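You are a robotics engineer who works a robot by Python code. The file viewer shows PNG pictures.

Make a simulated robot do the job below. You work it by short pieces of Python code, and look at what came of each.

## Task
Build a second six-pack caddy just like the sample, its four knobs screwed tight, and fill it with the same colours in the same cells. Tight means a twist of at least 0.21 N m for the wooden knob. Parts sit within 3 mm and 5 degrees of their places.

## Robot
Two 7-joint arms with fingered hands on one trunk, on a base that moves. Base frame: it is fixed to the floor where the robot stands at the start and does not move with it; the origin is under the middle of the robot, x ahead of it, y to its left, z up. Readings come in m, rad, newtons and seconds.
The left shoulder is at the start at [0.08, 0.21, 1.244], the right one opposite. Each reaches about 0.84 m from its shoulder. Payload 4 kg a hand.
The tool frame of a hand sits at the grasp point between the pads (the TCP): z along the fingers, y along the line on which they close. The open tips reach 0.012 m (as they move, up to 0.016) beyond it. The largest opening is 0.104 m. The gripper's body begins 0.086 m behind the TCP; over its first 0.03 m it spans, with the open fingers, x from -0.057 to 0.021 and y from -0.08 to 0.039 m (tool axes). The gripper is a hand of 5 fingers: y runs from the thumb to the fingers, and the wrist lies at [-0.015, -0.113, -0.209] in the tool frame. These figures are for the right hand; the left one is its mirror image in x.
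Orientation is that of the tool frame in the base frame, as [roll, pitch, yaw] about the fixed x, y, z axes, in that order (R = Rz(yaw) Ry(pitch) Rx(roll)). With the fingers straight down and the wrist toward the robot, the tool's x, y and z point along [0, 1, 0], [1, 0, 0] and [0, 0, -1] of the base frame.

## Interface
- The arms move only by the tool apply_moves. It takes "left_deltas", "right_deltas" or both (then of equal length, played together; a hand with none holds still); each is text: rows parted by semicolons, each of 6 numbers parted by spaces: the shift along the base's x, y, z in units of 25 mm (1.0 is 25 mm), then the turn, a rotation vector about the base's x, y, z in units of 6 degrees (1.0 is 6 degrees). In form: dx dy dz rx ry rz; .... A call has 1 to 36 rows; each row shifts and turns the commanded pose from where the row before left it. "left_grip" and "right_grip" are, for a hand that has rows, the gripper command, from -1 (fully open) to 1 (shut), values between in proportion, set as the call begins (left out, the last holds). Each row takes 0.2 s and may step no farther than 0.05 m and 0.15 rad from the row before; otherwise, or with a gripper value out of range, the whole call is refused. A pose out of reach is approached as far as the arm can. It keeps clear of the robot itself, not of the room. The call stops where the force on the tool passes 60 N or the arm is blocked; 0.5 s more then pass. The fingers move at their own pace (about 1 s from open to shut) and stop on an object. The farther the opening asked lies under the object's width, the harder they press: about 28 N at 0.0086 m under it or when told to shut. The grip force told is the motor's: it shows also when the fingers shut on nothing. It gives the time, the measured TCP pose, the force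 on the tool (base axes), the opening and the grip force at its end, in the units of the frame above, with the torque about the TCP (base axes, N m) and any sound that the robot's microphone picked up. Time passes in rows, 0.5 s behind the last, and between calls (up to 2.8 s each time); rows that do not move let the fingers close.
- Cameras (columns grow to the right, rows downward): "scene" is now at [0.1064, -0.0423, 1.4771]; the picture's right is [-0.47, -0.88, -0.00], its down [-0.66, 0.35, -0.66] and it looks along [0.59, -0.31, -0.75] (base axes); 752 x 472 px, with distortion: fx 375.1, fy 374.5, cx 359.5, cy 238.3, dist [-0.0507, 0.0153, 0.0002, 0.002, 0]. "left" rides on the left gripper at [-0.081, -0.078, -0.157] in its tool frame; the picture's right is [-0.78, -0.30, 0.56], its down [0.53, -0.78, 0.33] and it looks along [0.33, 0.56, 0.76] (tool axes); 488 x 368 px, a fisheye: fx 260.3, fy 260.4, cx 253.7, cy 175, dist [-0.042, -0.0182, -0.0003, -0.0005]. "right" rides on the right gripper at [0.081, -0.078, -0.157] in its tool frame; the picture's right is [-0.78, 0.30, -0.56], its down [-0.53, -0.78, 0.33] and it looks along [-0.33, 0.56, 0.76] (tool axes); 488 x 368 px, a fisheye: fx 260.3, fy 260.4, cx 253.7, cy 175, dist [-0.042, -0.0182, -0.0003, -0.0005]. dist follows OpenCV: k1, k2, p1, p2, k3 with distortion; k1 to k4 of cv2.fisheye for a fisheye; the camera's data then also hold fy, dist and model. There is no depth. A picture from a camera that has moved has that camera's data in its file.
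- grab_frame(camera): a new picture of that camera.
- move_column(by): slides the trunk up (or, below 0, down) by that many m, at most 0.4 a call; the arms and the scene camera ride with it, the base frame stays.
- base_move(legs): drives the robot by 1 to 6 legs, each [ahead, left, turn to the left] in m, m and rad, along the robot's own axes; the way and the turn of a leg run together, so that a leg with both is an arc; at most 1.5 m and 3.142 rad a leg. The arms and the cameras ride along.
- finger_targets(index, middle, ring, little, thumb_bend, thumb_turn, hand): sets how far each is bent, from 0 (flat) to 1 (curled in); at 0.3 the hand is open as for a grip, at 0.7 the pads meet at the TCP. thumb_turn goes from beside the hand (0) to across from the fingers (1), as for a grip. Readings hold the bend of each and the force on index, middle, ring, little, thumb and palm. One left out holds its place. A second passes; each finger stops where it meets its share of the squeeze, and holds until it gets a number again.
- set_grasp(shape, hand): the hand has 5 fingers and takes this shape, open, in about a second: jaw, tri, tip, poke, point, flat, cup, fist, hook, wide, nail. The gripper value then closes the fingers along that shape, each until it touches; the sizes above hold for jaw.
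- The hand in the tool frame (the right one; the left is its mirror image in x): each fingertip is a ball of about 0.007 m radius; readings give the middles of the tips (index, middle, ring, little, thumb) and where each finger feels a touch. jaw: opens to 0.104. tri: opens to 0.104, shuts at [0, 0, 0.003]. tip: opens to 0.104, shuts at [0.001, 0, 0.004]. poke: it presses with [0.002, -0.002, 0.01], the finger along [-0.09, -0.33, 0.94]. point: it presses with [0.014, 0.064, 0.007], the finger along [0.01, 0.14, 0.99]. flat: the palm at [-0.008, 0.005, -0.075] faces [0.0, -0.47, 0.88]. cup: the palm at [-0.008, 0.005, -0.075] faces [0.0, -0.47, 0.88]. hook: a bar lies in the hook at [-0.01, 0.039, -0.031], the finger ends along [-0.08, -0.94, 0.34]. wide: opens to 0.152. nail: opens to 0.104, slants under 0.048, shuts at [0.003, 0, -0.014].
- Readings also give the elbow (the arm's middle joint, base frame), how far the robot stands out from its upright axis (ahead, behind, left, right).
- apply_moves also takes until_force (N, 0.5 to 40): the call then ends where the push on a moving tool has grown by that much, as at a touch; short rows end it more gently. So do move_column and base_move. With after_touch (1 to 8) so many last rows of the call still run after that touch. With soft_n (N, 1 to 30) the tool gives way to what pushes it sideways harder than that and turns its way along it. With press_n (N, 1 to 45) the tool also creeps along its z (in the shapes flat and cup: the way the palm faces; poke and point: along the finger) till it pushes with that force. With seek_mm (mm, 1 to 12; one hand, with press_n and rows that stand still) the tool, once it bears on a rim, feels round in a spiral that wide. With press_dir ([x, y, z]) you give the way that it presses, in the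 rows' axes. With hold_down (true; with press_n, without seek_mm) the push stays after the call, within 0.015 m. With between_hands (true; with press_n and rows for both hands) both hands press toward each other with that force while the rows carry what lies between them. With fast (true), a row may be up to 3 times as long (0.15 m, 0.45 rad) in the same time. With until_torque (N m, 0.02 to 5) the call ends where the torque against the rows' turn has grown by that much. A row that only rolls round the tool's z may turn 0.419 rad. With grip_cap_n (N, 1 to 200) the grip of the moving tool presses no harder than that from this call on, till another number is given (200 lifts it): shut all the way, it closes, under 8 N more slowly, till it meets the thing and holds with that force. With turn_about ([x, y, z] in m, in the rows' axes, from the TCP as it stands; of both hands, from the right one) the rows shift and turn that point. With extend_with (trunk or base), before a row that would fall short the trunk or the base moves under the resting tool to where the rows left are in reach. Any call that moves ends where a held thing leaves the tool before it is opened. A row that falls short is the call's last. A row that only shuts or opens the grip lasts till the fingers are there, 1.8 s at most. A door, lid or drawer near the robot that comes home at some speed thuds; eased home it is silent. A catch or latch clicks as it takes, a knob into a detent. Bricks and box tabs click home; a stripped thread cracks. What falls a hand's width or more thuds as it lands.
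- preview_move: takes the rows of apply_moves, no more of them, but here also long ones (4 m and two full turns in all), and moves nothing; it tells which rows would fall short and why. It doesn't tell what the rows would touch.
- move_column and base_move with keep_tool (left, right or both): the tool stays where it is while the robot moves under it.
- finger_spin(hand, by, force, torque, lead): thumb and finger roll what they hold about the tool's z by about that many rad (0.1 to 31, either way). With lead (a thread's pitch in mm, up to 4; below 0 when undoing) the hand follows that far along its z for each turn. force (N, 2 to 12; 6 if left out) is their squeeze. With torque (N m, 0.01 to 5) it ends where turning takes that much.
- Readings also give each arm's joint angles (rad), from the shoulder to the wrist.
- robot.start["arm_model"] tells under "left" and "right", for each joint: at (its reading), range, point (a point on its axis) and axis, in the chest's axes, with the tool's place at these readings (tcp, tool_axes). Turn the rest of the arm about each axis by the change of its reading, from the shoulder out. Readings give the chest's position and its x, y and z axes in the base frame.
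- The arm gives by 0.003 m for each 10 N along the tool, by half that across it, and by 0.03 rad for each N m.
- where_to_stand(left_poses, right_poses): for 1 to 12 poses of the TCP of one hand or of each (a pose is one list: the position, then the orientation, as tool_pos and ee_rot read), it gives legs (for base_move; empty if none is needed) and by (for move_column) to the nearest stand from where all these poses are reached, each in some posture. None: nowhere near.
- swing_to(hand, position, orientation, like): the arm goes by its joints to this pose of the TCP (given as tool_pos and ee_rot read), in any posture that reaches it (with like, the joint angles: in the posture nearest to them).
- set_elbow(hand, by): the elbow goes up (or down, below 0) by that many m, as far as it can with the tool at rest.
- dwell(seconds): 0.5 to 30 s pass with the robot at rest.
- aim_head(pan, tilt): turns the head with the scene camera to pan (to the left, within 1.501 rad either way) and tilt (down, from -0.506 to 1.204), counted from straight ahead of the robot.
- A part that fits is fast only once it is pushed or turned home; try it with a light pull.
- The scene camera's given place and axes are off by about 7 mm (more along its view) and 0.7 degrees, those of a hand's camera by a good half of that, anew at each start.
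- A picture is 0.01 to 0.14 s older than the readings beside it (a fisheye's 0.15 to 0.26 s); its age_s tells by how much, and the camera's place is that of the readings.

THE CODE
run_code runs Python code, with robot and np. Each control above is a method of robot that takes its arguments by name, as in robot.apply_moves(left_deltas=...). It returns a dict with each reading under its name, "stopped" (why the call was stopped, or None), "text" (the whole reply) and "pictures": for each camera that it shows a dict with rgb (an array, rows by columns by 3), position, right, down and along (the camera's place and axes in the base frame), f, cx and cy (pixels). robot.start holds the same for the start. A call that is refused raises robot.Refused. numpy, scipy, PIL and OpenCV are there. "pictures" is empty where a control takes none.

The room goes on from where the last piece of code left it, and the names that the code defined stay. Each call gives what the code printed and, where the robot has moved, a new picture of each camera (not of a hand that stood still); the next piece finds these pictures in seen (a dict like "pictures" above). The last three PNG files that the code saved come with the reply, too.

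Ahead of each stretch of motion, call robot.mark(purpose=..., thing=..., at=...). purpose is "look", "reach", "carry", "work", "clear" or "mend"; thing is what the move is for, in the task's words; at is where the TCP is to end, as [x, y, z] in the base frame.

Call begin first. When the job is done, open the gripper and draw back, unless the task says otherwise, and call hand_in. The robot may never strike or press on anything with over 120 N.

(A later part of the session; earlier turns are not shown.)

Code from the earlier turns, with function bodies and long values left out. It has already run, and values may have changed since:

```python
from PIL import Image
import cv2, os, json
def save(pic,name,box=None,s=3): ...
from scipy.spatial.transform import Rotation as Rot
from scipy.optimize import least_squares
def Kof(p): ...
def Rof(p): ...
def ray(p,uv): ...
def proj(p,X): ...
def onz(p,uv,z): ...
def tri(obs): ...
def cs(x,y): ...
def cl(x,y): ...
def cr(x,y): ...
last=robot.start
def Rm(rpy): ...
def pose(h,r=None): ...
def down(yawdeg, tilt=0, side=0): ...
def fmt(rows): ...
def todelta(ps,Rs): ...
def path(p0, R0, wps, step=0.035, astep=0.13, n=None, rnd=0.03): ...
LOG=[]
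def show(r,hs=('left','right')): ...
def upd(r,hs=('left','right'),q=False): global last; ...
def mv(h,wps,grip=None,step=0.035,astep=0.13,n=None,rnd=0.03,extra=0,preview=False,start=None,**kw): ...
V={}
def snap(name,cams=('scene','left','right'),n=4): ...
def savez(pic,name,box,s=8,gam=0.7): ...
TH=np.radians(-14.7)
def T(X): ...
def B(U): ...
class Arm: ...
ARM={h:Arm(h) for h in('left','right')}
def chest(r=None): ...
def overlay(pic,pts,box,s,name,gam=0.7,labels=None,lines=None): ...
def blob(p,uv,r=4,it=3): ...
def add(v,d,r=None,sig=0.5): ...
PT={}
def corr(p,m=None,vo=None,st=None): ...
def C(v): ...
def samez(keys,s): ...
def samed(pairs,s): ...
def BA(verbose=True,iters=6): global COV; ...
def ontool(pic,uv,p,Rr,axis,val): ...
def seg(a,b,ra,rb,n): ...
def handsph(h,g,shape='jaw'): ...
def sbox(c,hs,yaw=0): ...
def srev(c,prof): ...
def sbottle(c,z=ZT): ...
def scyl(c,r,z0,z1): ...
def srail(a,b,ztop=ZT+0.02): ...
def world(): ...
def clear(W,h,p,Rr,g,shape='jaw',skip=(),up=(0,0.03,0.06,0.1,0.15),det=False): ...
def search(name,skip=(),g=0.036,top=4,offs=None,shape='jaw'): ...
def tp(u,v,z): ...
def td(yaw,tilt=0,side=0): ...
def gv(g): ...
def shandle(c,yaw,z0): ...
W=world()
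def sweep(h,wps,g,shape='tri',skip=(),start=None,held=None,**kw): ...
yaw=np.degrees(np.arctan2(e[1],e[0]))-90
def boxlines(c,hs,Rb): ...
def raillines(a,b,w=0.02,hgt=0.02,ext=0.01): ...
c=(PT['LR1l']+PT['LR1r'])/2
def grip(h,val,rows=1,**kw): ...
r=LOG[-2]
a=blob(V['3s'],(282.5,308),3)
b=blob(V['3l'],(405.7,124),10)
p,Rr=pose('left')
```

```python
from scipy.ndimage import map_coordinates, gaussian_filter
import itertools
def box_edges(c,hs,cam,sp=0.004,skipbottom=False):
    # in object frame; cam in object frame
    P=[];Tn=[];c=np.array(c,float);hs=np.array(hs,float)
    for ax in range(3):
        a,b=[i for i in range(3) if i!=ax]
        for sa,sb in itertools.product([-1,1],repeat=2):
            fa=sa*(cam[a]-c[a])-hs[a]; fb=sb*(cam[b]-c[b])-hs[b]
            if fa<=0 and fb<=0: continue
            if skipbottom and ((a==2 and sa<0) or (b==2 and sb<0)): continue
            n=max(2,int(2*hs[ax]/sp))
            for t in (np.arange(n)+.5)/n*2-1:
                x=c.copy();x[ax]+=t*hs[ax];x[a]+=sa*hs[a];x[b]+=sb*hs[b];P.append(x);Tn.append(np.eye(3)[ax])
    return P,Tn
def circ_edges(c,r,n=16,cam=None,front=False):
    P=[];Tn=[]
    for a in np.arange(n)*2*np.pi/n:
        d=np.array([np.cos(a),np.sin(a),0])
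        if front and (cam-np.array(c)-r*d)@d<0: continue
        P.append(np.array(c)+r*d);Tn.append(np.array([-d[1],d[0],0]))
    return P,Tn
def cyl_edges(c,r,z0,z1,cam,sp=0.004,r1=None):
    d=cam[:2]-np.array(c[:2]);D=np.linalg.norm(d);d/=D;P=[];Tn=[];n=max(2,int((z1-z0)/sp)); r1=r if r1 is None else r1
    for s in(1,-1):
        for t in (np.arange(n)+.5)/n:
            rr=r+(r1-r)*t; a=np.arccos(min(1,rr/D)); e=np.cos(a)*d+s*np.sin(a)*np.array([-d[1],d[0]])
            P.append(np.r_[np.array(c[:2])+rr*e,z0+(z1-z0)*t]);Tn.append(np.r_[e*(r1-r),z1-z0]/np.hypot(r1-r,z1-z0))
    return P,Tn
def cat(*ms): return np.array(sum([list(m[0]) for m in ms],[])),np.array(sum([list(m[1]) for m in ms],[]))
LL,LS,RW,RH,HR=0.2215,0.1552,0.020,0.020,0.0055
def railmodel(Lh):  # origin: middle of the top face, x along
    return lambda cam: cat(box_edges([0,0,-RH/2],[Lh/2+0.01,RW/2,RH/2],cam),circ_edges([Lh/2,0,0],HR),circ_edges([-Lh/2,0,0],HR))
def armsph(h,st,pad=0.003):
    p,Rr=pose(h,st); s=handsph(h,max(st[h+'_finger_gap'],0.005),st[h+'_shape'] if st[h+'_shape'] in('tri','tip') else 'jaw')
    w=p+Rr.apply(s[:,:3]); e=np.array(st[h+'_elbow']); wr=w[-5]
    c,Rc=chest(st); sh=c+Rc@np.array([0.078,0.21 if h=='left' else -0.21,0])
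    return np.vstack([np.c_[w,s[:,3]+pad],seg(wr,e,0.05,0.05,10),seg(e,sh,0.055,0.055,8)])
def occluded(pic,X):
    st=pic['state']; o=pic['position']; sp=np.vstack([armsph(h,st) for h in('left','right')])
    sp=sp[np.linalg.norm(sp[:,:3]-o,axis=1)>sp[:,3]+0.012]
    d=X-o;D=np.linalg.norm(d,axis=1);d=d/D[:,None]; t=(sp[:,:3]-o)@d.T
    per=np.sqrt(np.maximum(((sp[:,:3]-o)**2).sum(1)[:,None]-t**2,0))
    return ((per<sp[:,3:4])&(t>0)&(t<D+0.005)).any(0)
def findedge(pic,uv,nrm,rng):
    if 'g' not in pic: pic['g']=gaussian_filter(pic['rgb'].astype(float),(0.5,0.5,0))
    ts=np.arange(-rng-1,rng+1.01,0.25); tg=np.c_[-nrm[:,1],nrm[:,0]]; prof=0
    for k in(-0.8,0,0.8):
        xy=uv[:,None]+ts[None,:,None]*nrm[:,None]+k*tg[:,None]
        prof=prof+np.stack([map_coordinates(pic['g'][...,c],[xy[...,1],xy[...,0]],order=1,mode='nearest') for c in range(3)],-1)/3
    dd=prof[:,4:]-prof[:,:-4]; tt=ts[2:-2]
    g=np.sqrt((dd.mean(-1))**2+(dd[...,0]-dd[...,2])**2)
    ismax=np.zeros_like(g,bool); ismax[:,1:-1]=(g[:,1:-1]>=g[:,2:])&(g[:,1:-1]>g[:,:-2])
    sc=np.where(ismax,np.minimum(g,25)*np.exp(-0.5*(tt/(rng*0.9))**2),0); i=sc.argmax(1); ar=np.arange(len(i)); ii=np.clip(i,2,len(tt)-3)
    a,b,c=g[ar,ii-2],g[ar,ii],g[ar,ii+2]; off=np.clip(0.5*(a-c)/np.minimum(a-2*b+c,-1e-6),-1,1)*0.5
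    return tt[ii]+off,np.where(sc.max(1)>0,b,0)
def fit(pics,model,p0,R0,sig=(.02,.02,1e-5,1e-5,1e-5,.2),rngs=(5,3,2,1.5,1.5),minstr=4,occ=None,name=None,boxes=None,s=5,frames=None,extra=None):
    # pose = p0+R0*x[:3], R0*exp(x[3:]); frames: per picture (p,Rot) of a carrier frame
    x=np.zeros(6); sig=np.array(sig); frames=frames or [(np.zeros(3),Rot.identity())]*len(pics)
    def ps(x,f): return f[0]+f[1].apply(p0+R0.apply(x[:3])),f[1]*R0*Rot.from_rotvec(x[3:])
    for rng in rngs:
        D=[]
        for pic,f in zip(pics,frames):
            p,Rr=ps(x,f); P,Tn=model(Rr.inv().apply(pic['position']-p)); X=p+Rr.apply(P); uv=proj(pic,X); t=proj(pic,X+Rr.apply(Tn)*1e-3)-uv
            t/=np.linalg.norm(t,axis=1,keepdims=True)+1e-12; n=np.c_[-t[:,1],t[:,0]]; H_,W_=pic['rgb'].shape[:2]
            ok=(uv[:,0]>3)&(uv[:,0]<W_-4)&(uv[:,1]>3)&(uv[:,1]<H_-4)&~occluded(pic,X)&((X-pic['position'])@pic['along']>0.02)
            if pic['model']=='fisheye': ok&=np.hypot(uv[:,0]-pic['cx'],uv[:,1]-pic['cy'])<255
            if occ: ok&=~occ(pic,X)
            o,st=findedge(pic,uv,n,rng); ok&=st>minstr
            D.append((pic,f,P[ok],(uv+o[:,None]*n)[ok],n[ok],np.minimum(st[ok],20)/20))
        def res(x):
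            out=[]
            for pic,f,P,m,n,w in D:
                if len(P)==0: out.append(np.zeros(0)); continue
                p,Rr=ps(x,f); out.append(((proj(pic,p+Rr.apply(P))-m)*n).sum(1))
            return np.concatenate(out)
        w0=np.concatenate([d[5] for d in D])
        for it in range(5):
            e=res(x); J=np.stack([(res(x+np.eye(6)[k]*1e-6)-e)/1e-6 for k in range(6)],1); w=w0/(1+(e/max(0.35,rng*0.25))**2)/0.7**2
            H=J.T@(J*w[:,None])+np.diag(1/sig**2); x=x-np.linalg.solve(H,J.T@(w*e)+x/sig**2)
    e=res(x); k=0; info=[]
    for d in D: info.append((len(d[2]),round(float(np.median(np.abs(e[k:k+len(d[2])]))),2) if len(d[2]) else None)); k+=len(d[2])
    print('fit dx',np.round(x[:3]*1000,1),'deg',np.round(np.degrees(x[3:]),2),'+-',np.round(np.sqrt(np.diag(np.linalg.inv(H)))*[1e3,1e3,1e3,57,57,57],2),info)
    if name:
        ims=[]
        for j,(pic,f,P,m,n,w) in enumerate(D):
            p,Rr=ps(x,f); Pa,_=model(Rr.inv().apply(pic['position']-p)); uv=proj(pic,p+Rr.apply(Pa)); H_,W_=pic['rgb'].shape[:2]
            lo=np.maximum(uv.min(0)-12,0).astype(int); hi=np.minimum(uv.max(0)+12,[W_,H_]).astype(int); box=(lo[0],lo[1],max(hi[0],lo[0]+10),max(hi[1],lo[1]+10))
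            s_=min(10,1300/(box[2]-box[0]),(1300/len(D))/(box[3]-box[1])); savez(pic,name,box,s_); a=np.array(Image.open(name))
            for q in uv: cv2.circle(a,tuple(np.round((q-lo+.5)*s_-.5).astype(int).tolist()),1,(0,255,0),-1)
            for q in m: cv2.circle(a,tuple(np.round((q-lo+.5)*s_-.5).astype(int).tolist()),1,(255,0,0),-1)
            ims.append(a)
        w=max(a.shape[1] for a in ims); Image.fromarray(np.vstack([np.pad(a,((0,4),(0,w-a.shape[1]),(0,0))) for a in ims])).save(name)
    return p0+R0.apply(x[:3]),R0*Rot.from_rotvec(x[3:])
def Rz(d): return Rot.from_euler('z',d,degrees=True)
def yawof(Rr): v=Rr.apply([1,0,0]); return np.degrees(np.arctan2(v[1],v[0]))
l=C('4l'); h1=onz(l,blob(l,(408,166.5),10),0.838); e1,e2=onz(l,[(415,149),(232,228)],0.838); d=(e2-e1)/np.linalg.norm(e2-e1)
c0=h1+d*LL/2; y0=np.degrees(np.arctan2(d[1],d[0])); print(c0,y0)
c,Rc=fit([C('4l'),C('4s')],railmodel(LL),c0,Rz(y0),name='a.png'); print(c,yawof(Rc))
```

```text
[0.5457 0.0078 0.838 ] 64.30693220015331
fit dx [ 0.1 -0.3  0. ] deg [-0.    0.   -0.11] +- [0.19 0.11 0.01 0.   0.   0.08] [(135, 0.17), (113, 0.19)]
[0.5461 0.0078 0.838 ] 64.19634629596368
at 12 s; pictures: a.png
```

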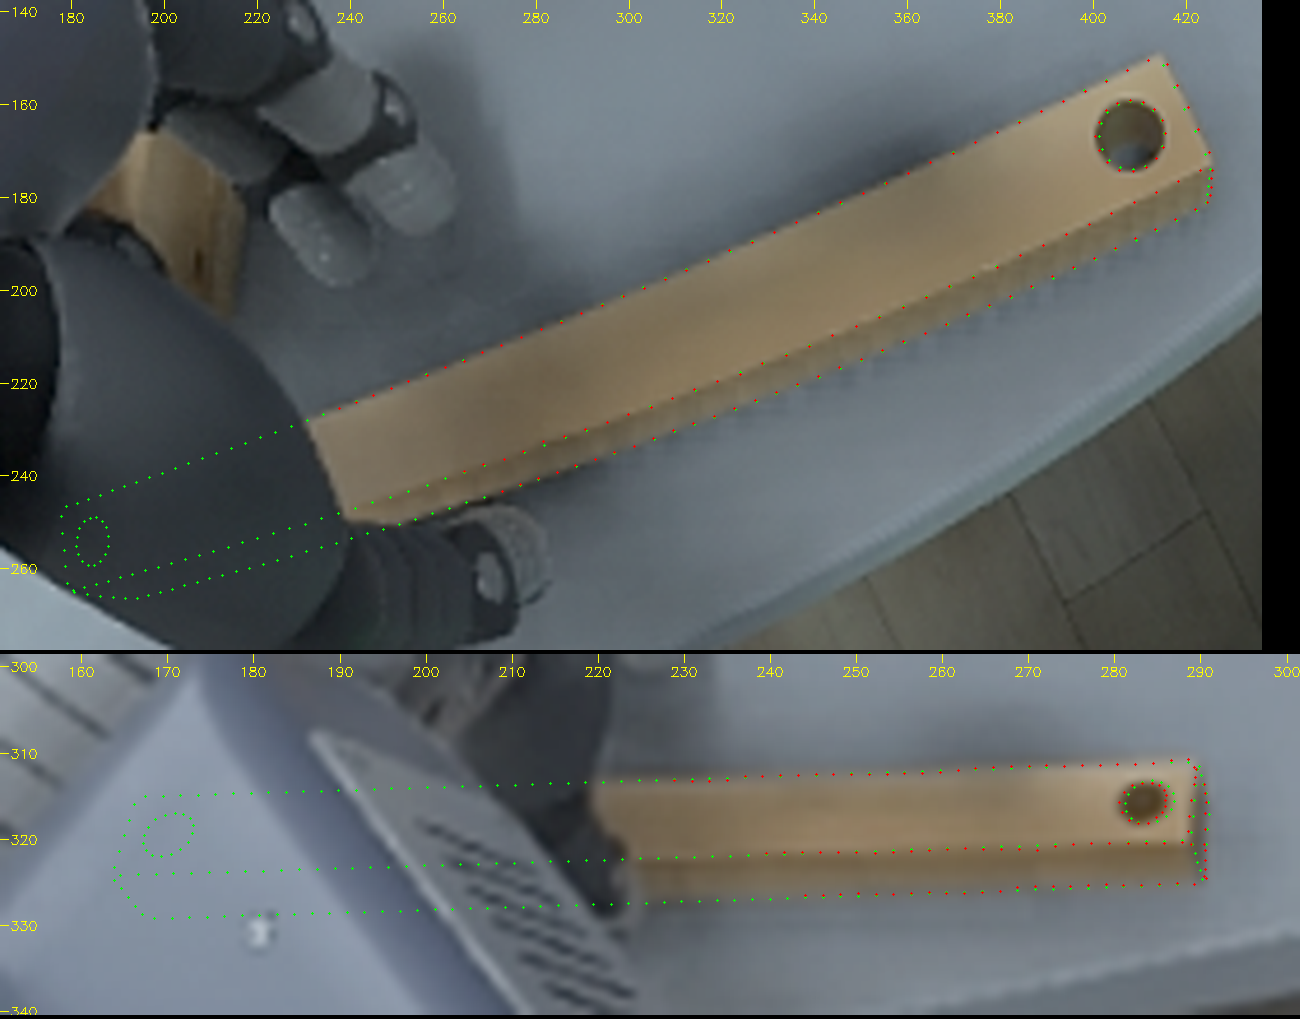

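```python
y=yawof(Rc)-90
wps=[(np.r_[c[:2],0.853],down(y)),(np.r_[c[:2],0.8335],down(y))]
sweep('left',wps,0.05,skip=('LR1',),rnd=0.005)
r=mv('left',wps,step=0.012,astep=0.08,rnd=0.005,until_force=5)
if not r['stopped'] and max(r['left_finger forces'])<1:
    grip('left',1.0); print(last['left_fingertips'],last.get('left_touch'))
snap('5',('scene','left'))
c,Rc=fit([C('5l'),C('5s')],railmodel(LL),c,Rc,name='a.png'); print(c,yawof(Rc))
```

```text
hand clear [(24, 'sample', 2), (76, 'sampleB', 5), (101, 'k1', 7), (114, 'sampleH', 7)] of 8
t 14.2 stopped: None
  left pos [0.5457 0.0073 0.8327] rot [ 3.139 -0.005  1.123] F [0.2, -0.1, 0.1] T [0.03, -0.03, -0.02] gap 0.0494 gf 0.0 ff [0.0, 0.0, 0.0, 0.1, 0.1, 0.0]
t 15.9 stopped: None
  left pos [0.5456 0.0075 0.8327] rot [ 3.139 -0.005  1.123] F [1.1, 0.1, 0.5] T [-0.03, -0.01, 0.01] gap 0.0128 gf 28.0 ff [6.7, 4.2, 0.0, 0.1, 11.1, 0.0]
[[-0.0089, 0.0105, 0.0047], [0.0094, 0.0114, 0.0042], [0.025, -0.0076, -0.0559], [0.036, -0.0082, -0.0619], [-0.0007, -0.018, 0.0037]] [[-0.0093, 0.0069, 0.0041], [0.0092, 0.0076, 0.0042], None, None, [-0.0003, -0.0135, 0.0024]]
fit dx [-0.4 -0.8 -0. ] deg [-0.    0.   -0.37] +- [0.18 0.12 0.01 0.   0.   0.08] [(117, 0.17), (90, 0.32)]
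[0.5466 0.007  0.838 ] 63.82931259332674
at 16 s; pictures: scene, left, a.png
```

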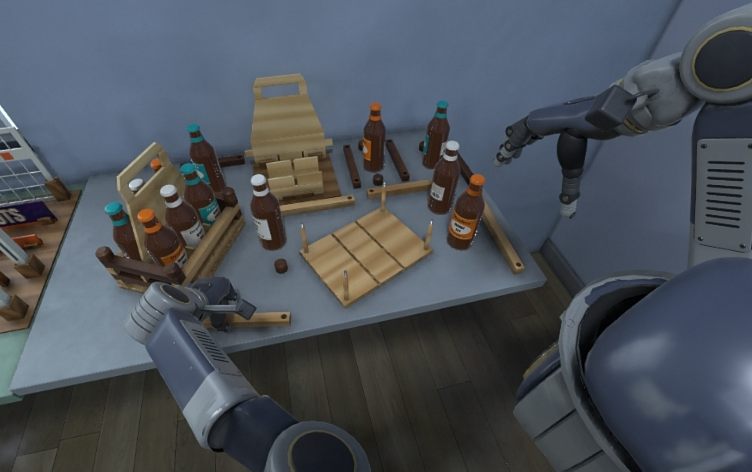

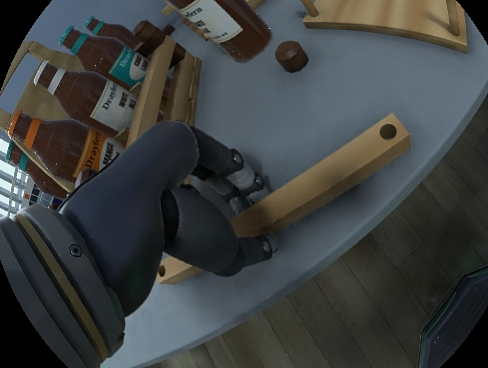

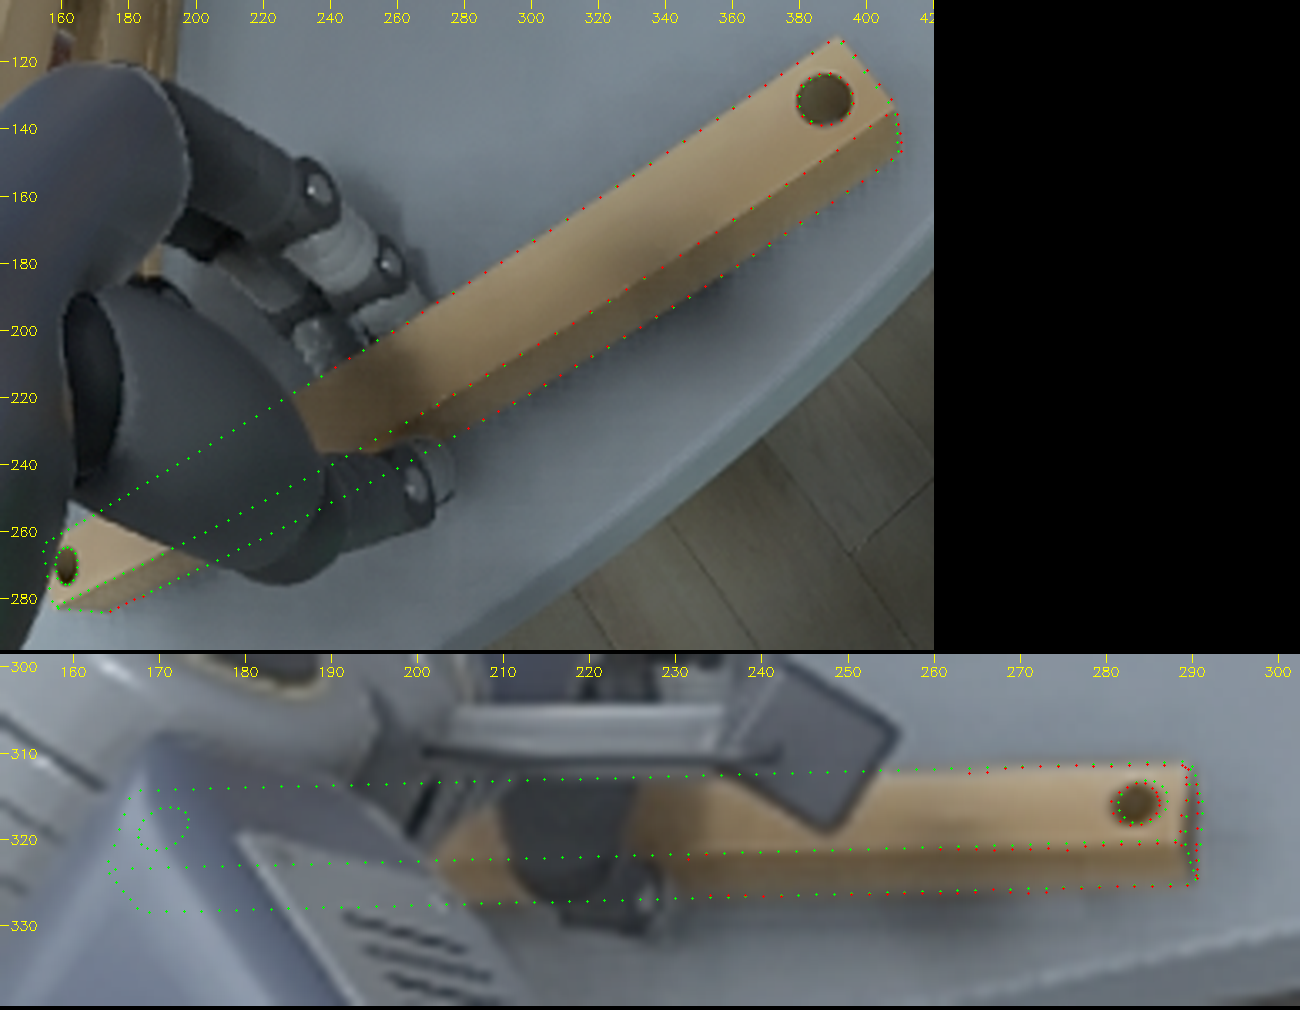

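```python
def family(h,prel,Rrel,cz=1.245,n=12):
    A=ARM[h]; out=[]; sg=1 if h=='left' else -1
    sh=A.fk(np.zeros(7))[2][1]; p=np.array(prel)-[0.002,-0.002,cz]; Rt=Rrel.as_matrix()
    wr=p+Rt@np.array([0.015*sg,-0.113,-0.209]); ax=(wr-sh); D=np.linalg.norm(ax); ax/=D
    e1=np.array([0,0,-1.])-ax*(-ax[2]); e1/=np.linalg.norm(e1); e2=np.cross(ax,e1)*sg
    rad=np.sqrt(max(0.3007**2-D*D/4,1e-4))
    for a in np.radians(np.arange(-60,151,30)):
        el=(sh+wr)/2+rad*(np.cos(a)*e1+np.sin(a)*e2); best=None
        d=el-sh; j1=np.arctan2(d[1],d[0])*sg
        for q0 in([np.clip(j1,-1.8,1.8),1.0,-1.2,1.5,0,-0.8,0],[np.clip(j1,-1.8,1.8),1.0,0.5,1.5,0.5,-1.2,1.5],[np.clip(j1,-1.8,1.8),0.5,-0.5,1.5,-0.5,-1.2,-1.5],[0,-0.5,0,2,0,-1.2,0]):
            def f(q):
                x,Rr,P,_=A.fk(q); return np.r_[(x-p)*10,cv2.Rodrigues(Rr@Rt.T)[0].ravel()*2,(P[3]-el)*0.3]
            r=least_squares(f,q0,bounds=(A.rng[:,0],A.rng[:,1]),max_nfev=40); er=np.linalg.norm(r.fun[:6])
            m=np.min(np.minimum(r.x-A.rng[:,0],A.rng[:,1]-r.x))
            if er<0.02 and np.linalg.norm(r.fun[6:])<0.02 and (best is None or m>best[0]): best=(m,r.x,A.fk(r.x)[2][3]+[0,0,cz])
        if best: out.append((int(round(np.degrees(a))),)+best)
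    return D,out
ST=np.array([0.29,-0.10,0])
def fam(name,h,u,v,z,yaw,tilt=0,side=0,cz=1.245,full=False):
    D,o=family(h,np.array([u,v,z])-ST,down(yaw,tilt,side),cz)
    print(name,h,'D %.3f'%D,[(a,round(m,2),round(e[2],2)) for a,m,q,e in o])
    if full: [print('    ',a,q.round(2),e.round(2)) for a,m,q,e in o]
    return o
np.set_printoptions(legacy='1.25')
o1=fam('far hover','left',0.707,-0.129,0.99,23,full=True)
fam('far place','left',0.707,-0.129,0.846,23)
fam('near place','right',0.565,-0.189,0.846,23,full=True)
fam('LR4','right',0.62,-0.474,0.834,87,full=True)
fam('DR2','right',0.89,-0.194,0.834,87,0,-20)
fam('DR4','right',0.84,-0.5,0.834,87,0,-20)
fam('right end','right',0.679,-0.261,0.87,113)
fam('left end','right',0.593,-0.057,0.87,113)
fam('left end','left',0.593,-0.057,0.87,-67)
fam('right end','left',0.679,-0.261,0.87,-67)
fam('handle','left',1.008,-0.034,1.07,0)
fam('handle pl','left',0.636,-0.159,1.16,23)
fam('DR1','left',1.047,0.19,0.834,0,10);
```

```text
far hover left D 0.356 [(-60, 0.16, 1.1), (-30, 0.32, 1.01), (0, 0.01, 0.98)]
     -60 [-1.71  1.07  1.3   1.74 -1.41 -1.32  0.5 ] [ 0.02 -0.04  1.1 ]
     -30 [-1.48  0.74  0.83  1.74 -1.09 -1.68  0.62] [0.08 0.02 1.01]
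     0 [-0.87  0.57  0.    1.74 -0.68 -1.99  0.88] [0.17 0.1  0.98]
far place left D 0.400 [(-60, 0.07, 1.05), (-30, 0.25, 0.97), (0, 0.38, 0.95), (30, 0.25, 0.97), (60, 0.25, 1.05), (90, 0.41, 1.15), (120, 0.29, 1.25)]
near place right D 0.223 [(-60, 0.24, 1.07), (-30, 0.31, 1.03), (0, 0.31, 1.01), (30, 0.31, 1.03), (60, 0.02, 1.08), (90, 0.01, 1.15)]
     -60 [ 0.76 -0.91 -0.59  2.25  0.03 -0.99 -0.89] [-0.11 -0.04  1.07]
     -30 [ 0.22 -0.69 -0.42  2.25 -0.05 -0.99 -0.35] [-0.12 -0.17  1.03]
     0 [-0.57 -0.58 -0.01  2.25 -0.12 -1.03  0.2 ] [-0.07 -0.31  1.01]
     30 [-1.36 -0.69  0.42  2.25 -0.15 -1.1   0.74] [ 0.03 -0.41  1.03]
     60 [ 1.2   0.92 -2.55  2.25 -0.15 -1.17  1.25] [ 0.16 -0.44  1.08]
     90 [ 0.75  1.19 -2.55  2.25 -0.1  -1.23  1.75] [ 0.28 -0.41  1.15]
LR4 right D 0.431 [(30, 0.07, 0.98), (60, 0.28, 1.05), (90, 0.28, 1.14), (120, 0.35, 1.23), (150, 0.0, 1.29)]
     30 [-1.64 -0.55  2.13  1.41  1.09 -1.94 -1.84] [ 0.07 -0.36  0.98]
     60 [-1.49 -0.87  1.61  1.41  1.51 -1.62 -1.75] [ 0.04 -0.43  1.05]
     90 [ 1.59  1.2  -1.9   1.41  1.92 -1.28 -1.8 ] [ 0.05 -0.49  1.14]
     120 [ 1.45  1.46 -2.22  1.41  2.33 -1.03 -1.97] [ 0.1  -0.51  1.23]
     150 [ 1.23  1.66 -2.56  1.41  2.86 -0.88 -2.27] [ 0.17 -0.49  1.29]
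DR2 right D 0.503 [(-60, 0.57, 1.07), (-30, 0.63, 0.99), (0, 0.71, 0.99), (30, 0.88, 1.01), (60, 0.99, 1.07), (90, 0.77, 1.14), (120, 0.17, 1.22)]
DR4 right D 0.547 [(-60, 0.29, 1.08), (-30, 0.32, 1.03), (0, 0.41, 1.03), (30, 0.51, 1.04), (60, 0.68, 1.08), (90, 0.68, 1.13), (120, 0.31, 1.18), (150, 0.0, 1.21)]
right end right D 0.406 [(30, 0.13, 0.99), (60, 0.48, 1.06), (90, 0.69, 1.16), (120, 0.43, 1.24), (150, 0.0, 1.31)]
left end right D 0.361 [(-60, 0.04, 1.05), (-30, 0.07, 0.96), (0, 0.21, 0.95), (30, 0.49, 0.98), (60, 0.85, 1.06), (90, 0.72, 1.12), (120, 0.46, 1.22)]
left end left D 0.261 [(-60, 0.32, 1.05), (-30, 0.35, 0.98), (0, 0.45, 0.95), (30, 0.35, 0.98), (60, 0.45, 1.06), (90, 0.37, 1.16), (120, 0.15, 1.27)]
right end left D 0.417 [(-60, 0.34, 1.02), (-30, 0.46, 0.99), (0, 0.7, 0.96), (30, 0.84, 0.99), (60, 1.05, 1.06), (90, 0.79, 1.14), (120, 0.34, 1.26), (150, 0.0, 1.32)]
handle left D 0.542 [(-60, 0.73, 1.19), (-30, 0.69, 1.15), (0, 0.62, 1.13), (30, 0.63, 1.15), (60, 0.73, 1.2), (90, 0.69, 1.21), (120, 0.44, 1.29)]
handle pl left D 0.360 [(-60, 0.05, 1.19), (-30, 0.0, 1.11)]
DR1 left D 0.583 [(-60, 0.33, 1.1), (-30, 0.33, 1.07), (0, 0.33, 1.06), (30, 0.33, 1.07), (60, 0.33, 1.1), (90, 0.33, 1.13), (120, 0.33, 1.15), (150, 0.34, 1.15)]
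at 16 s; pictures: none, as the robot has not moved
```

```python
import warnings; warnings.filterwarnings('ignore')
def ikall(h,p,Rt,a):
    # p,Rt in chest frame; a swivel (0 down, + outward)
    A=ARM[h]; sg=1 if h=='left' else -1
    sh=np.array([0.078,0.21*sg,0]); wr=p+Rt@np.array([0.015*sg,-0.113,-0.209]); ax=wr-sh; D=np.linalg.norm(ax); ax=ax/D
    Lk=np.hypot(0.02,0.3)
    if D>2*Lk-1e-4: return []
    j4=2*np.arccos(D/2/Lk)-2*np.arctan2(0.02,0.3)
    e1=np.array([0,0,-1.])+ax*ax[2]; e1/=np.linalg.norm(e1); e2=np.cross(ax,e1)*sg
    el=(sh+wr)/2+np.sqrt(Lk**2-D*D/4)*(np.cos(a)*e1+np.sin(a)*e2)
    R4=Rot.from_rotvec([0,-j4,0]).as_matrix(); a0=np.array([-0.02,0,-0.3]); w0=a0+R4@np.array([0.02,0,-0.3])
    def fr(w,e):
        x=w/np.linalg.norm(w); y=e-x*(e@x); y/=np.linalg.norm(y); return np.c_[x,y,np.cross(x,y)]
    Ru=fr(wr-sh,el-sh)@fr(w0,a0).T; R0=np.array([[0,0.8,-0.6],[1,0,0],[0,-0.6,-0.8]])
    Rw=(Ru@R4).T@Rt@R0.T; wrap=lambda x:(x+np.pi)%(2*np.pi)-np.pi
    def zyz(M):
        e=Rot.from_matrix(M).as_euler('ZYZ'); return [(sg*e[0],-e[1],sg*e[2]),(wrap(sg*e[0]+np.pi),e[1],wrap(sg*e[2]+np.pi))]
    out=[]
    for s_ in zyz(Ru):
        for w_ in zyz(Rw):
            q=np.array([*s_,j4,*w_]); out.append((np.min(np.minimum(q-A.rng[:,0],A.rng[:,1]-q)),q,el))
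    return sorted(out,key=lambda o:-o[0])
def fam(name,h,u,v,z,yaw,tilt=0,side=0,cz=1.245,full=False,st=None):
    p=np.array([u,v,z])-(ST if st is None else st)-[0.002,0,cz]; Rt=down(yaw,tilt,side).as_matrix(); o=[]
    for a in range(-60,151,30):
        s=ikall(h,p,Rt,np.radians(a))
        if s: o.append((a,)+s[0])
    print(name,h,cz,[(a,round(m,2),round(e[2]+cz,2)) for a,m,q,e in o])
    if full: [print('    ',a,q.round(2),e.round(2),np.round(np.linalg.norm(ARM[h].fk(q)[0]-p),3)) for a,m,q,e in o]
    return o
fam('far hover','left',0.707,-0.129,0.99,23,full=True)
for cz in (1.245,1.33):
    fam('far hover','left',0.707,-0.129,0.96,23,cz=cz)
    fam('near hover','right',0.565,-0.189,0.96,23,cz=cz,full=cz>1.3)
    fam('near place','right',0.565,-0.189,0.846,23,cz=cz)
    fam('far hover','right',0.707,-0.129,0.96,23,cz=cz)
    fam('handle pl','left',0.636,-0.159,1.16,23,cz=cz)
    fam('handle pl','right',0.636,-0.159,1.16,23,cz=cz)
    fam('LR4 up','right',0.62,-0.474,1.05,87,cz=cz)
```

```text
far hover left 1.245 [(-60, 0.15, 1.1), (-30, 0.32, 1.01), (0, 0.01, 0.98), (30, -0.15, 1.01), (60, -0.08, 1.1), (90, 0.17, 1.22), (120, 0.29, 1.34), (150, -0.02, 1.43)]
     -60 [-1.72  1.09  1.32  1.74 -1.42 -1.3   0.5 ] [ 0.02 -0.05 -0.14] 0.002
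     -30 [-1.48  0.74  0.83  1.74 -1.09 -1.68  0.62] [ 0.08  0.02 -0.23] 0.002
     0 [-0.87  0.57  0.    1.74 -0.68 -1.99  0.88] [ 0.17  0.1  -0.26] 0.002
     30 [-0.26  0.74 -0.83  1.74 -0.13 -2.15  1.3 ] [ 0.27  0.17 -0.23] 0.002
     60 [-0.03  1.09 -1.32  1.74  0.45 -2.09  1.76] [ 0.34  0.22 -0.14] 0.002
     90 [ 0.01  1.49 -1.67  1.74  0.92 -1.83  2.1 ] [ 0.38  0.23 -0.02] 0.002
     120 [-0.1   1.87 -2.02  1.74  1.28 -1.48  2.28] [0.36 0.2  0.1 ] 0.002
     150 [-0.38  2.18 -2.49  1.74  1.61 -1.08  2.33] [0.3  0.13 0.19] 0.002
far hover left 1.245 [(-60, 0.13, 1.09), (-30, 0.35, 1.0), (0, 0.09, 0.97), (30, -0.07, 1.0), (60, -0.02, 1.09), (90, 0.22, 1.21), (120, 0.36, 1.32), (150, 0.03, 1.41)]
near hover right 1.245 [(-60, 0.02, 1.08), (-30, 0.02, 1.0), (0, 0.02, 0.96), (30, 0.02, 1.0), (60, 0.02, 1.08), (90, 0.02, 1.21), (120, 0.02, 1.33), (150, -0.06, 1.42)]
near place right 1.245 [(-60, 0.23, 1.08), (-30, 0.31, 1.02), (0, 0.31, 1.0), (30, 0.31, 1.02), (60, 0.02, 1.08), (90, 0.02, 1.15), (120, -0.1, 1.22), (150, -0.31, 1.28)]
far hover right 1.245 [(-60, 0.3, 1.08), (-30, 0.42, 0.99), (0, 0.33, 0.95), (30, 0.38, 0.99), (60, 0.52, 1.08), (90, 0.52, 1.21), (120, 0.32, 1.34), (150, -0.01, 1.43)]
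handle pl left 1.245 [(-60, 0.05, 1.19), (-30, -0.01, 1.11), (0, -0.39, 1.08), (30, -0.64, 1.11), (60, -0.55, 1.19), (90, -0.21, 1.31), (120, -0.03, 1.42), (150, -0.41, 1.5)]
handle pl right 1.245 [(-60, 0.06, 1.19), (-30, -0.36, 1.1), (0, -0.61, 1.07), (30, -0.45, 1.1), (60, -0.05, 1.19), (90, 0.34, 1.31), (120, -0.07, 1.42), (150, -0.51, 1.51)]
LR4 up right 1.245 [(-60, -0.61, 1.14), (-30, -0.85, 1.05), (0, -0.63, 1.02), (30, -0.26, 1.05), (60, 0.11, 1.14), (90, 0.23, 1.25), (120, 0.19, 1.37), (150, -0.12, 1.45)]
far hover left 1.33 [(-60, 0.24, 1.14), (-30, 0.37, 1.07), (0, 0.31, 1.04), (30, 0.16, 1.07), (60, 0.18, 1.14), (90, 0.37, 1.25), (120, 0.33, 1.35), (150, -0.08, 1.43)]
near hover right 1.33 [(-60, 0.21, 1.17), (-30, 0.23, 1.11), (0, 0.23, 1.08), (30, 0.23, 1.11), (60, 0.1, 1.17), (90, 0.09, 1.25), (120, -0.05, 1.33), (150, -0.28, 1.39)]
     -60 [ 0.81 -0.94 -0.67  2.34 -0.05 -1.07 -0.89] [-0.1  -0.04 -0.16] 0.002
     -30 [ 0.26 -0.67 -0.49  2.34 -0.09 -1.11 -0.34] [-0.12 -0.17 -0.22] 0.002
     0 [-0.58 -0.55 -0.    2.34 -0.11 -1.16  0.19] [-0.07 -0.3  -0.25] 0.002
     30 [-1.41 -0.67  0.49  2.34 -0.1  -1.21  0.7 ] [ 0.04 -0.41 -0.22] 0.002
     60 [ 1.17  0.94 -2.47  2.34 -0.07 -1.25  1.21] [ 0.16 -0.45 -0.16] 0.002
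     90 [ 0.75  1.25 -2.48  2.34 -0.01 -1.27  1.72] [ 0.28 -0.42 -0.08] 0.002
     120 [ 0.35  1.52 -2.61  2.34  0.04 -1.27  2.22] [ 0.36 -0.32  0.  ] 0.002
     150 [-0.09  1.72 -2.84  2.34  0.09 -1.23  2.73] [ 0.37 -0.19  0.06] 0.002
near place right 1.33 [(-60, 0.32, 1.14), (-30, 0.49, 1.1), (0, 0.56, 1.09), (30, 0.49, 1.1), (60, -0.05, 1.14), (90, -0.11, 1.19), (120, -0.21, 1.24), (150, -0.38, 1.28)]
far hover right 1.33 [(-60, 0.28, 1.14), (-30, 0.46, 1.06), (0, 0.65, 1.03), (30, 0.65, 1.06), (60, 0.65, 1.14), (90, 0.54, 1.25), (120, 0.26, 1.36), (150, -0.11, 1.44)]
handle pl left 1.33 [(-60, -0.02, 1.23), (-30, 0.09, 1.14), (0, -0.28, 1.1), (30, -0.5, 1.14), (60, -0.41, 1.23), (90, -0.08, 1.35), (120, 0.11, 1.47), (150, -0.25, 1.56)]
handle pl right 1.33 [(-60, 0.22, 1.21), (-30, -0.12, 1.11), (0, -0.29, 1.07), (30, -0.19, 1.11), (60, 0.13, 1.21), (90, 0.22, 1.35), (120, 0.04, 1.49), (150, -0.44, 1.59)]
LR4 up right 1.33 [(-60, -0.43, 1.18), (-30, -0.63, 1.1), (0, -0.5, 1.07), (30, -0.16, 1.1), (60, 0.21, 1.18), (90, 0.23, 1.29), (120, 0.35, 1.41), (150, 0.02, 1.49)]
at 16 s; pictures: none, as the robot has not moved
```

```python
R=C('0r')
overlay(C('5s'),[onz(R,(213,318),z) for z in(0.3,0.4,0.5,0.6,0.7,0.8,0.9)],(480,230,640,472),5,'a.png',labels=[0.3,0.4,0.5,0.6,0.7,0.8,0.9],gam=0.6)
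savez(V['1r'],'b.png',(150,250,340,368),7)
ST=np.array([0.28,-0.10,0]); tgt=B(ST); th=TH
Vm=np.array([[np.sin(th)/th,-(1-np.cos(th))/th],[(1-np.cos(th))/th,np.sin(th)/th]]); leg=np.linalg.solve(Vm,tgt[:2]); print(tgt,leg)
def railsph(Lh,off=0): return np.array(seg([off-Lh/2,0,0.004],[off+Lh/2,0,0.004],0.0145,0.0145,20))
hp=np.array([0.707-0.28,-0.129+0.10,0.975]); hR=down(23)
W.pop('LR1')
sweep('left',[(pose('left')[0]+[0,0,0.085],pose('left')[1]),(hp,hR)],0.02,held=railsph(LL))
wp=[]
for t in np.linspace(0.1,1,10):
    a=th*t; Vt=np.array([[np.sin(a)/a,-(1-np.cos(a))/a],[(1-np.cos(a))/a,np.sin(a)/a]]); wp.append((np.r_[Vt@leg*t,0]+Rz(np.degrees(a)).apply(hp),Rz(np.degrees(a))*hR))
sweep('left',wp,0.02,held=railsph(LL),start=(hp,hR))
```

```text
[ 0.2455 -0.1678  0.    ] [ 0.2656 -0.1354]
hand clear [(26, 'sample', 1), (76, 'sampleB', 3), (107, 'k1', 0), (115, 'sampleH', 0)] of 31
held clear [(25, 'sample', 1), (72, 'sampleH', 5), (75, 'sampleB', 1), (76, 'tA', 22)]
hand clear [(49, 'tB', 24), (77, 'bW2', 23), (77, 'tA', 18), (105, 'tC', 34)] of 35
held clear [(36, 'tB', 34), (36, 'tC', 34), (52, 'tA', 9), (55, 'bW2', 34)]
at 16 s; pictures: a.png, b.png
```

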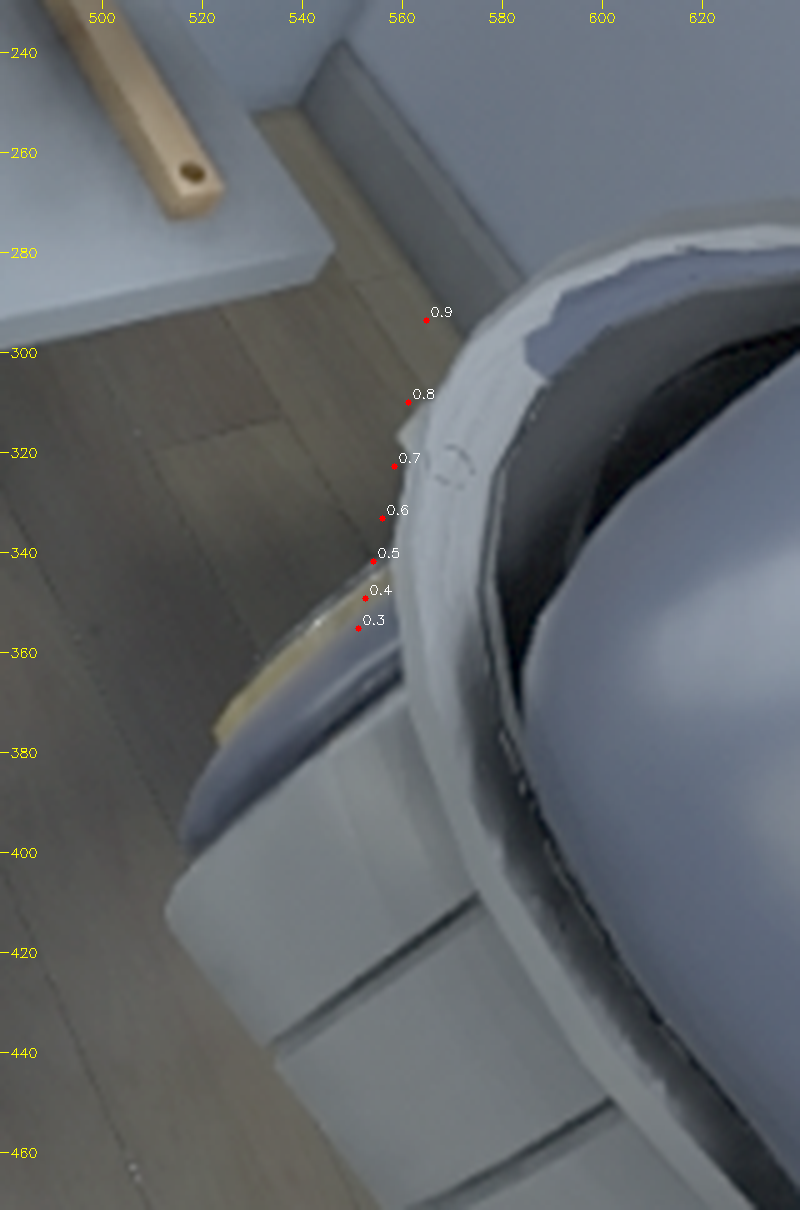

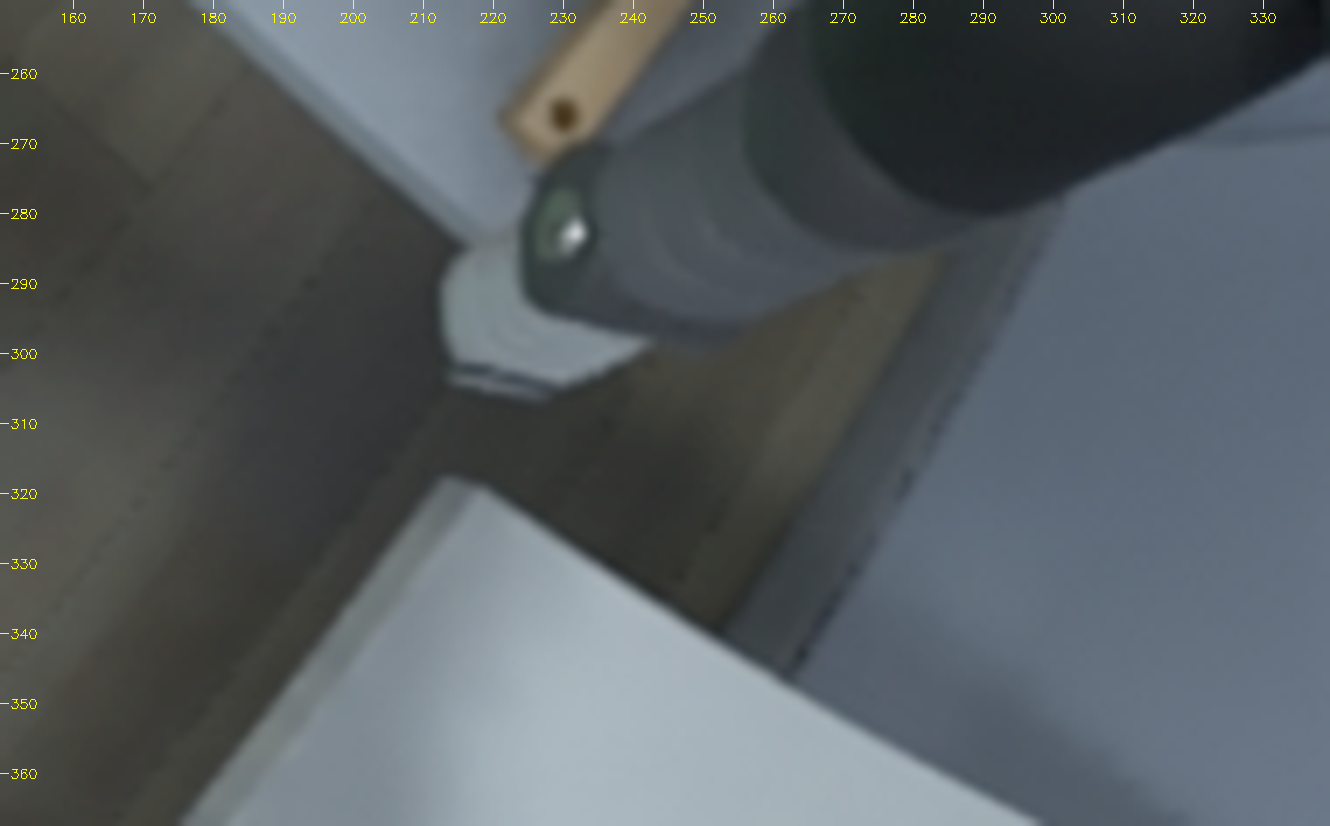

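```python
robot.mark(purpose='carry',thing='long rail',at=[0.652,-0.304,0.85])
upd(robot.move_column(by=0.085),('left',))
r=mv('left',[(hp,hR)],preview=True)
if 'every row is in reach' in r['text']:
    mv('left',[(hp,hR)],step=0.03,astep=0.12); print(last['left_joint angles'],last['left_elbow'],last['chest position'])
snap('6')
```

```text
t 17.5 stopped: None
  left pos [0.5455 0.0066 0.9171] rot [ 3.139 -0.005  1.123] F [-0.2, 0.0, -0.6] T [0.01, 0.01, -0.01] gap 0.0081 gf 28.0 ff [16.9, 11.7, 0.0, 0.0, 28.2, 0.1]
8 every row is in reach
left fingertips at the last pose, as now bent (base frame): [[0.441, -0.032, 0.972], [0.436, -0.02, 0.973], [0.413, -0.007, 1.041], [0.408, 0.004, 1.046], [0.412, -0.037, 0.973]]
t 19.8 stopped: None
  left pos [ 0.4267 -0.0293  0.9769] rot [3.141 0.005 1.971] F [0.0, 0.0, 0.0] T [-0.02, -0.01, -0.01] gap 0.0091 gf 27.8 ff [15.0, 14.0, 0.0, 0.0, 28.3, 0.0]
[-1.71, 1.276, 1.827, 1.628, -1.599, -0.764, 0.59] [0.0194, -0.0719, 1.2497] [0.0019, -0.0039, 1.33]
at 20 s; pictures: scene, right, left
```

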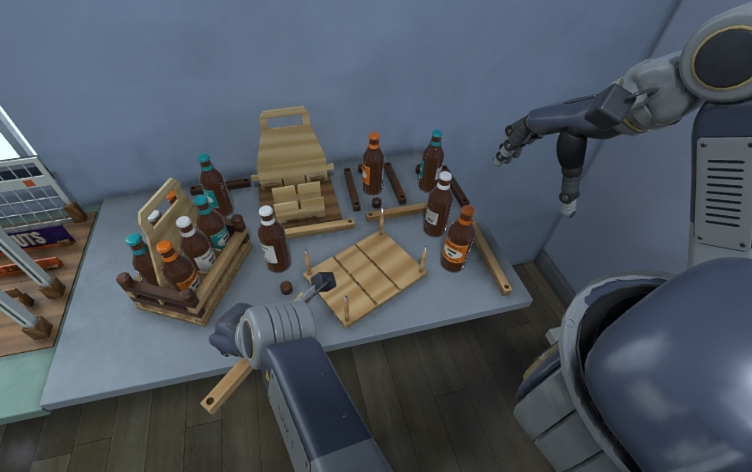

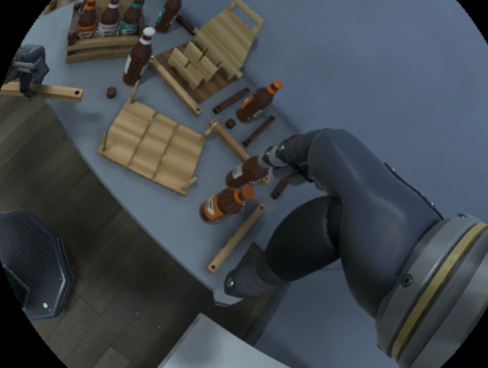

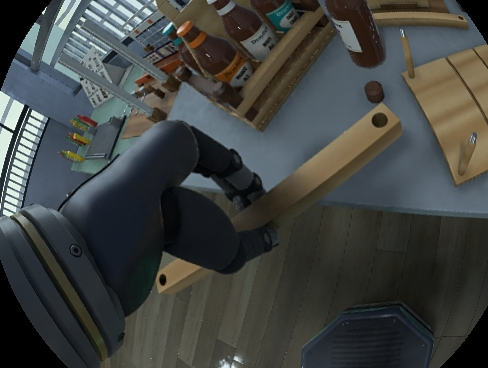

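```python
upd(robot.base_move(legs=[[float(leg[0]),float(leg[1]),float(TH)]]))
print(last['robot x, y, heading'])
robot.mark(purpose='look',thing='base plate and parts',at=[float(v) for v in last['left_tool_pos']])
upd(robot.aim_head(pan=-0.1,tilt=1.05),q=True)
snap('7',n=6)
save(V['7s'],'a.png',None,2); save(V['7l'],'b.png',None,3); save(V['7r'],'c.png',None,3)
```

```text
t 22.4 stopped: None
  left pos [ 0.6532 -0.3073  0.9751] rot [3.14  0.003 1.711] F [0.8, -0.3, -1.3] T [0.02, 0.02, 0.0] gap 0.009 gf 28.5 ff [14.0, 15.8, 0.0, 0.1, 29.2, 0.0]
  right pos [ 0.4562 -0.6669  1.2417] rot [-3.137 -0.005  1.311] F [0.6, 0.8, -0.5] T [-0.03, -0.04, -0.02] gap 0.104 gf 0.0 ff [0.0, 0.0, 0.0, 0.0, 0.0, 0.1]
[0.2447, -0.167, -0.255]
at 24 s; pictures: scene, right, left, a.png, b.png, c.png
```

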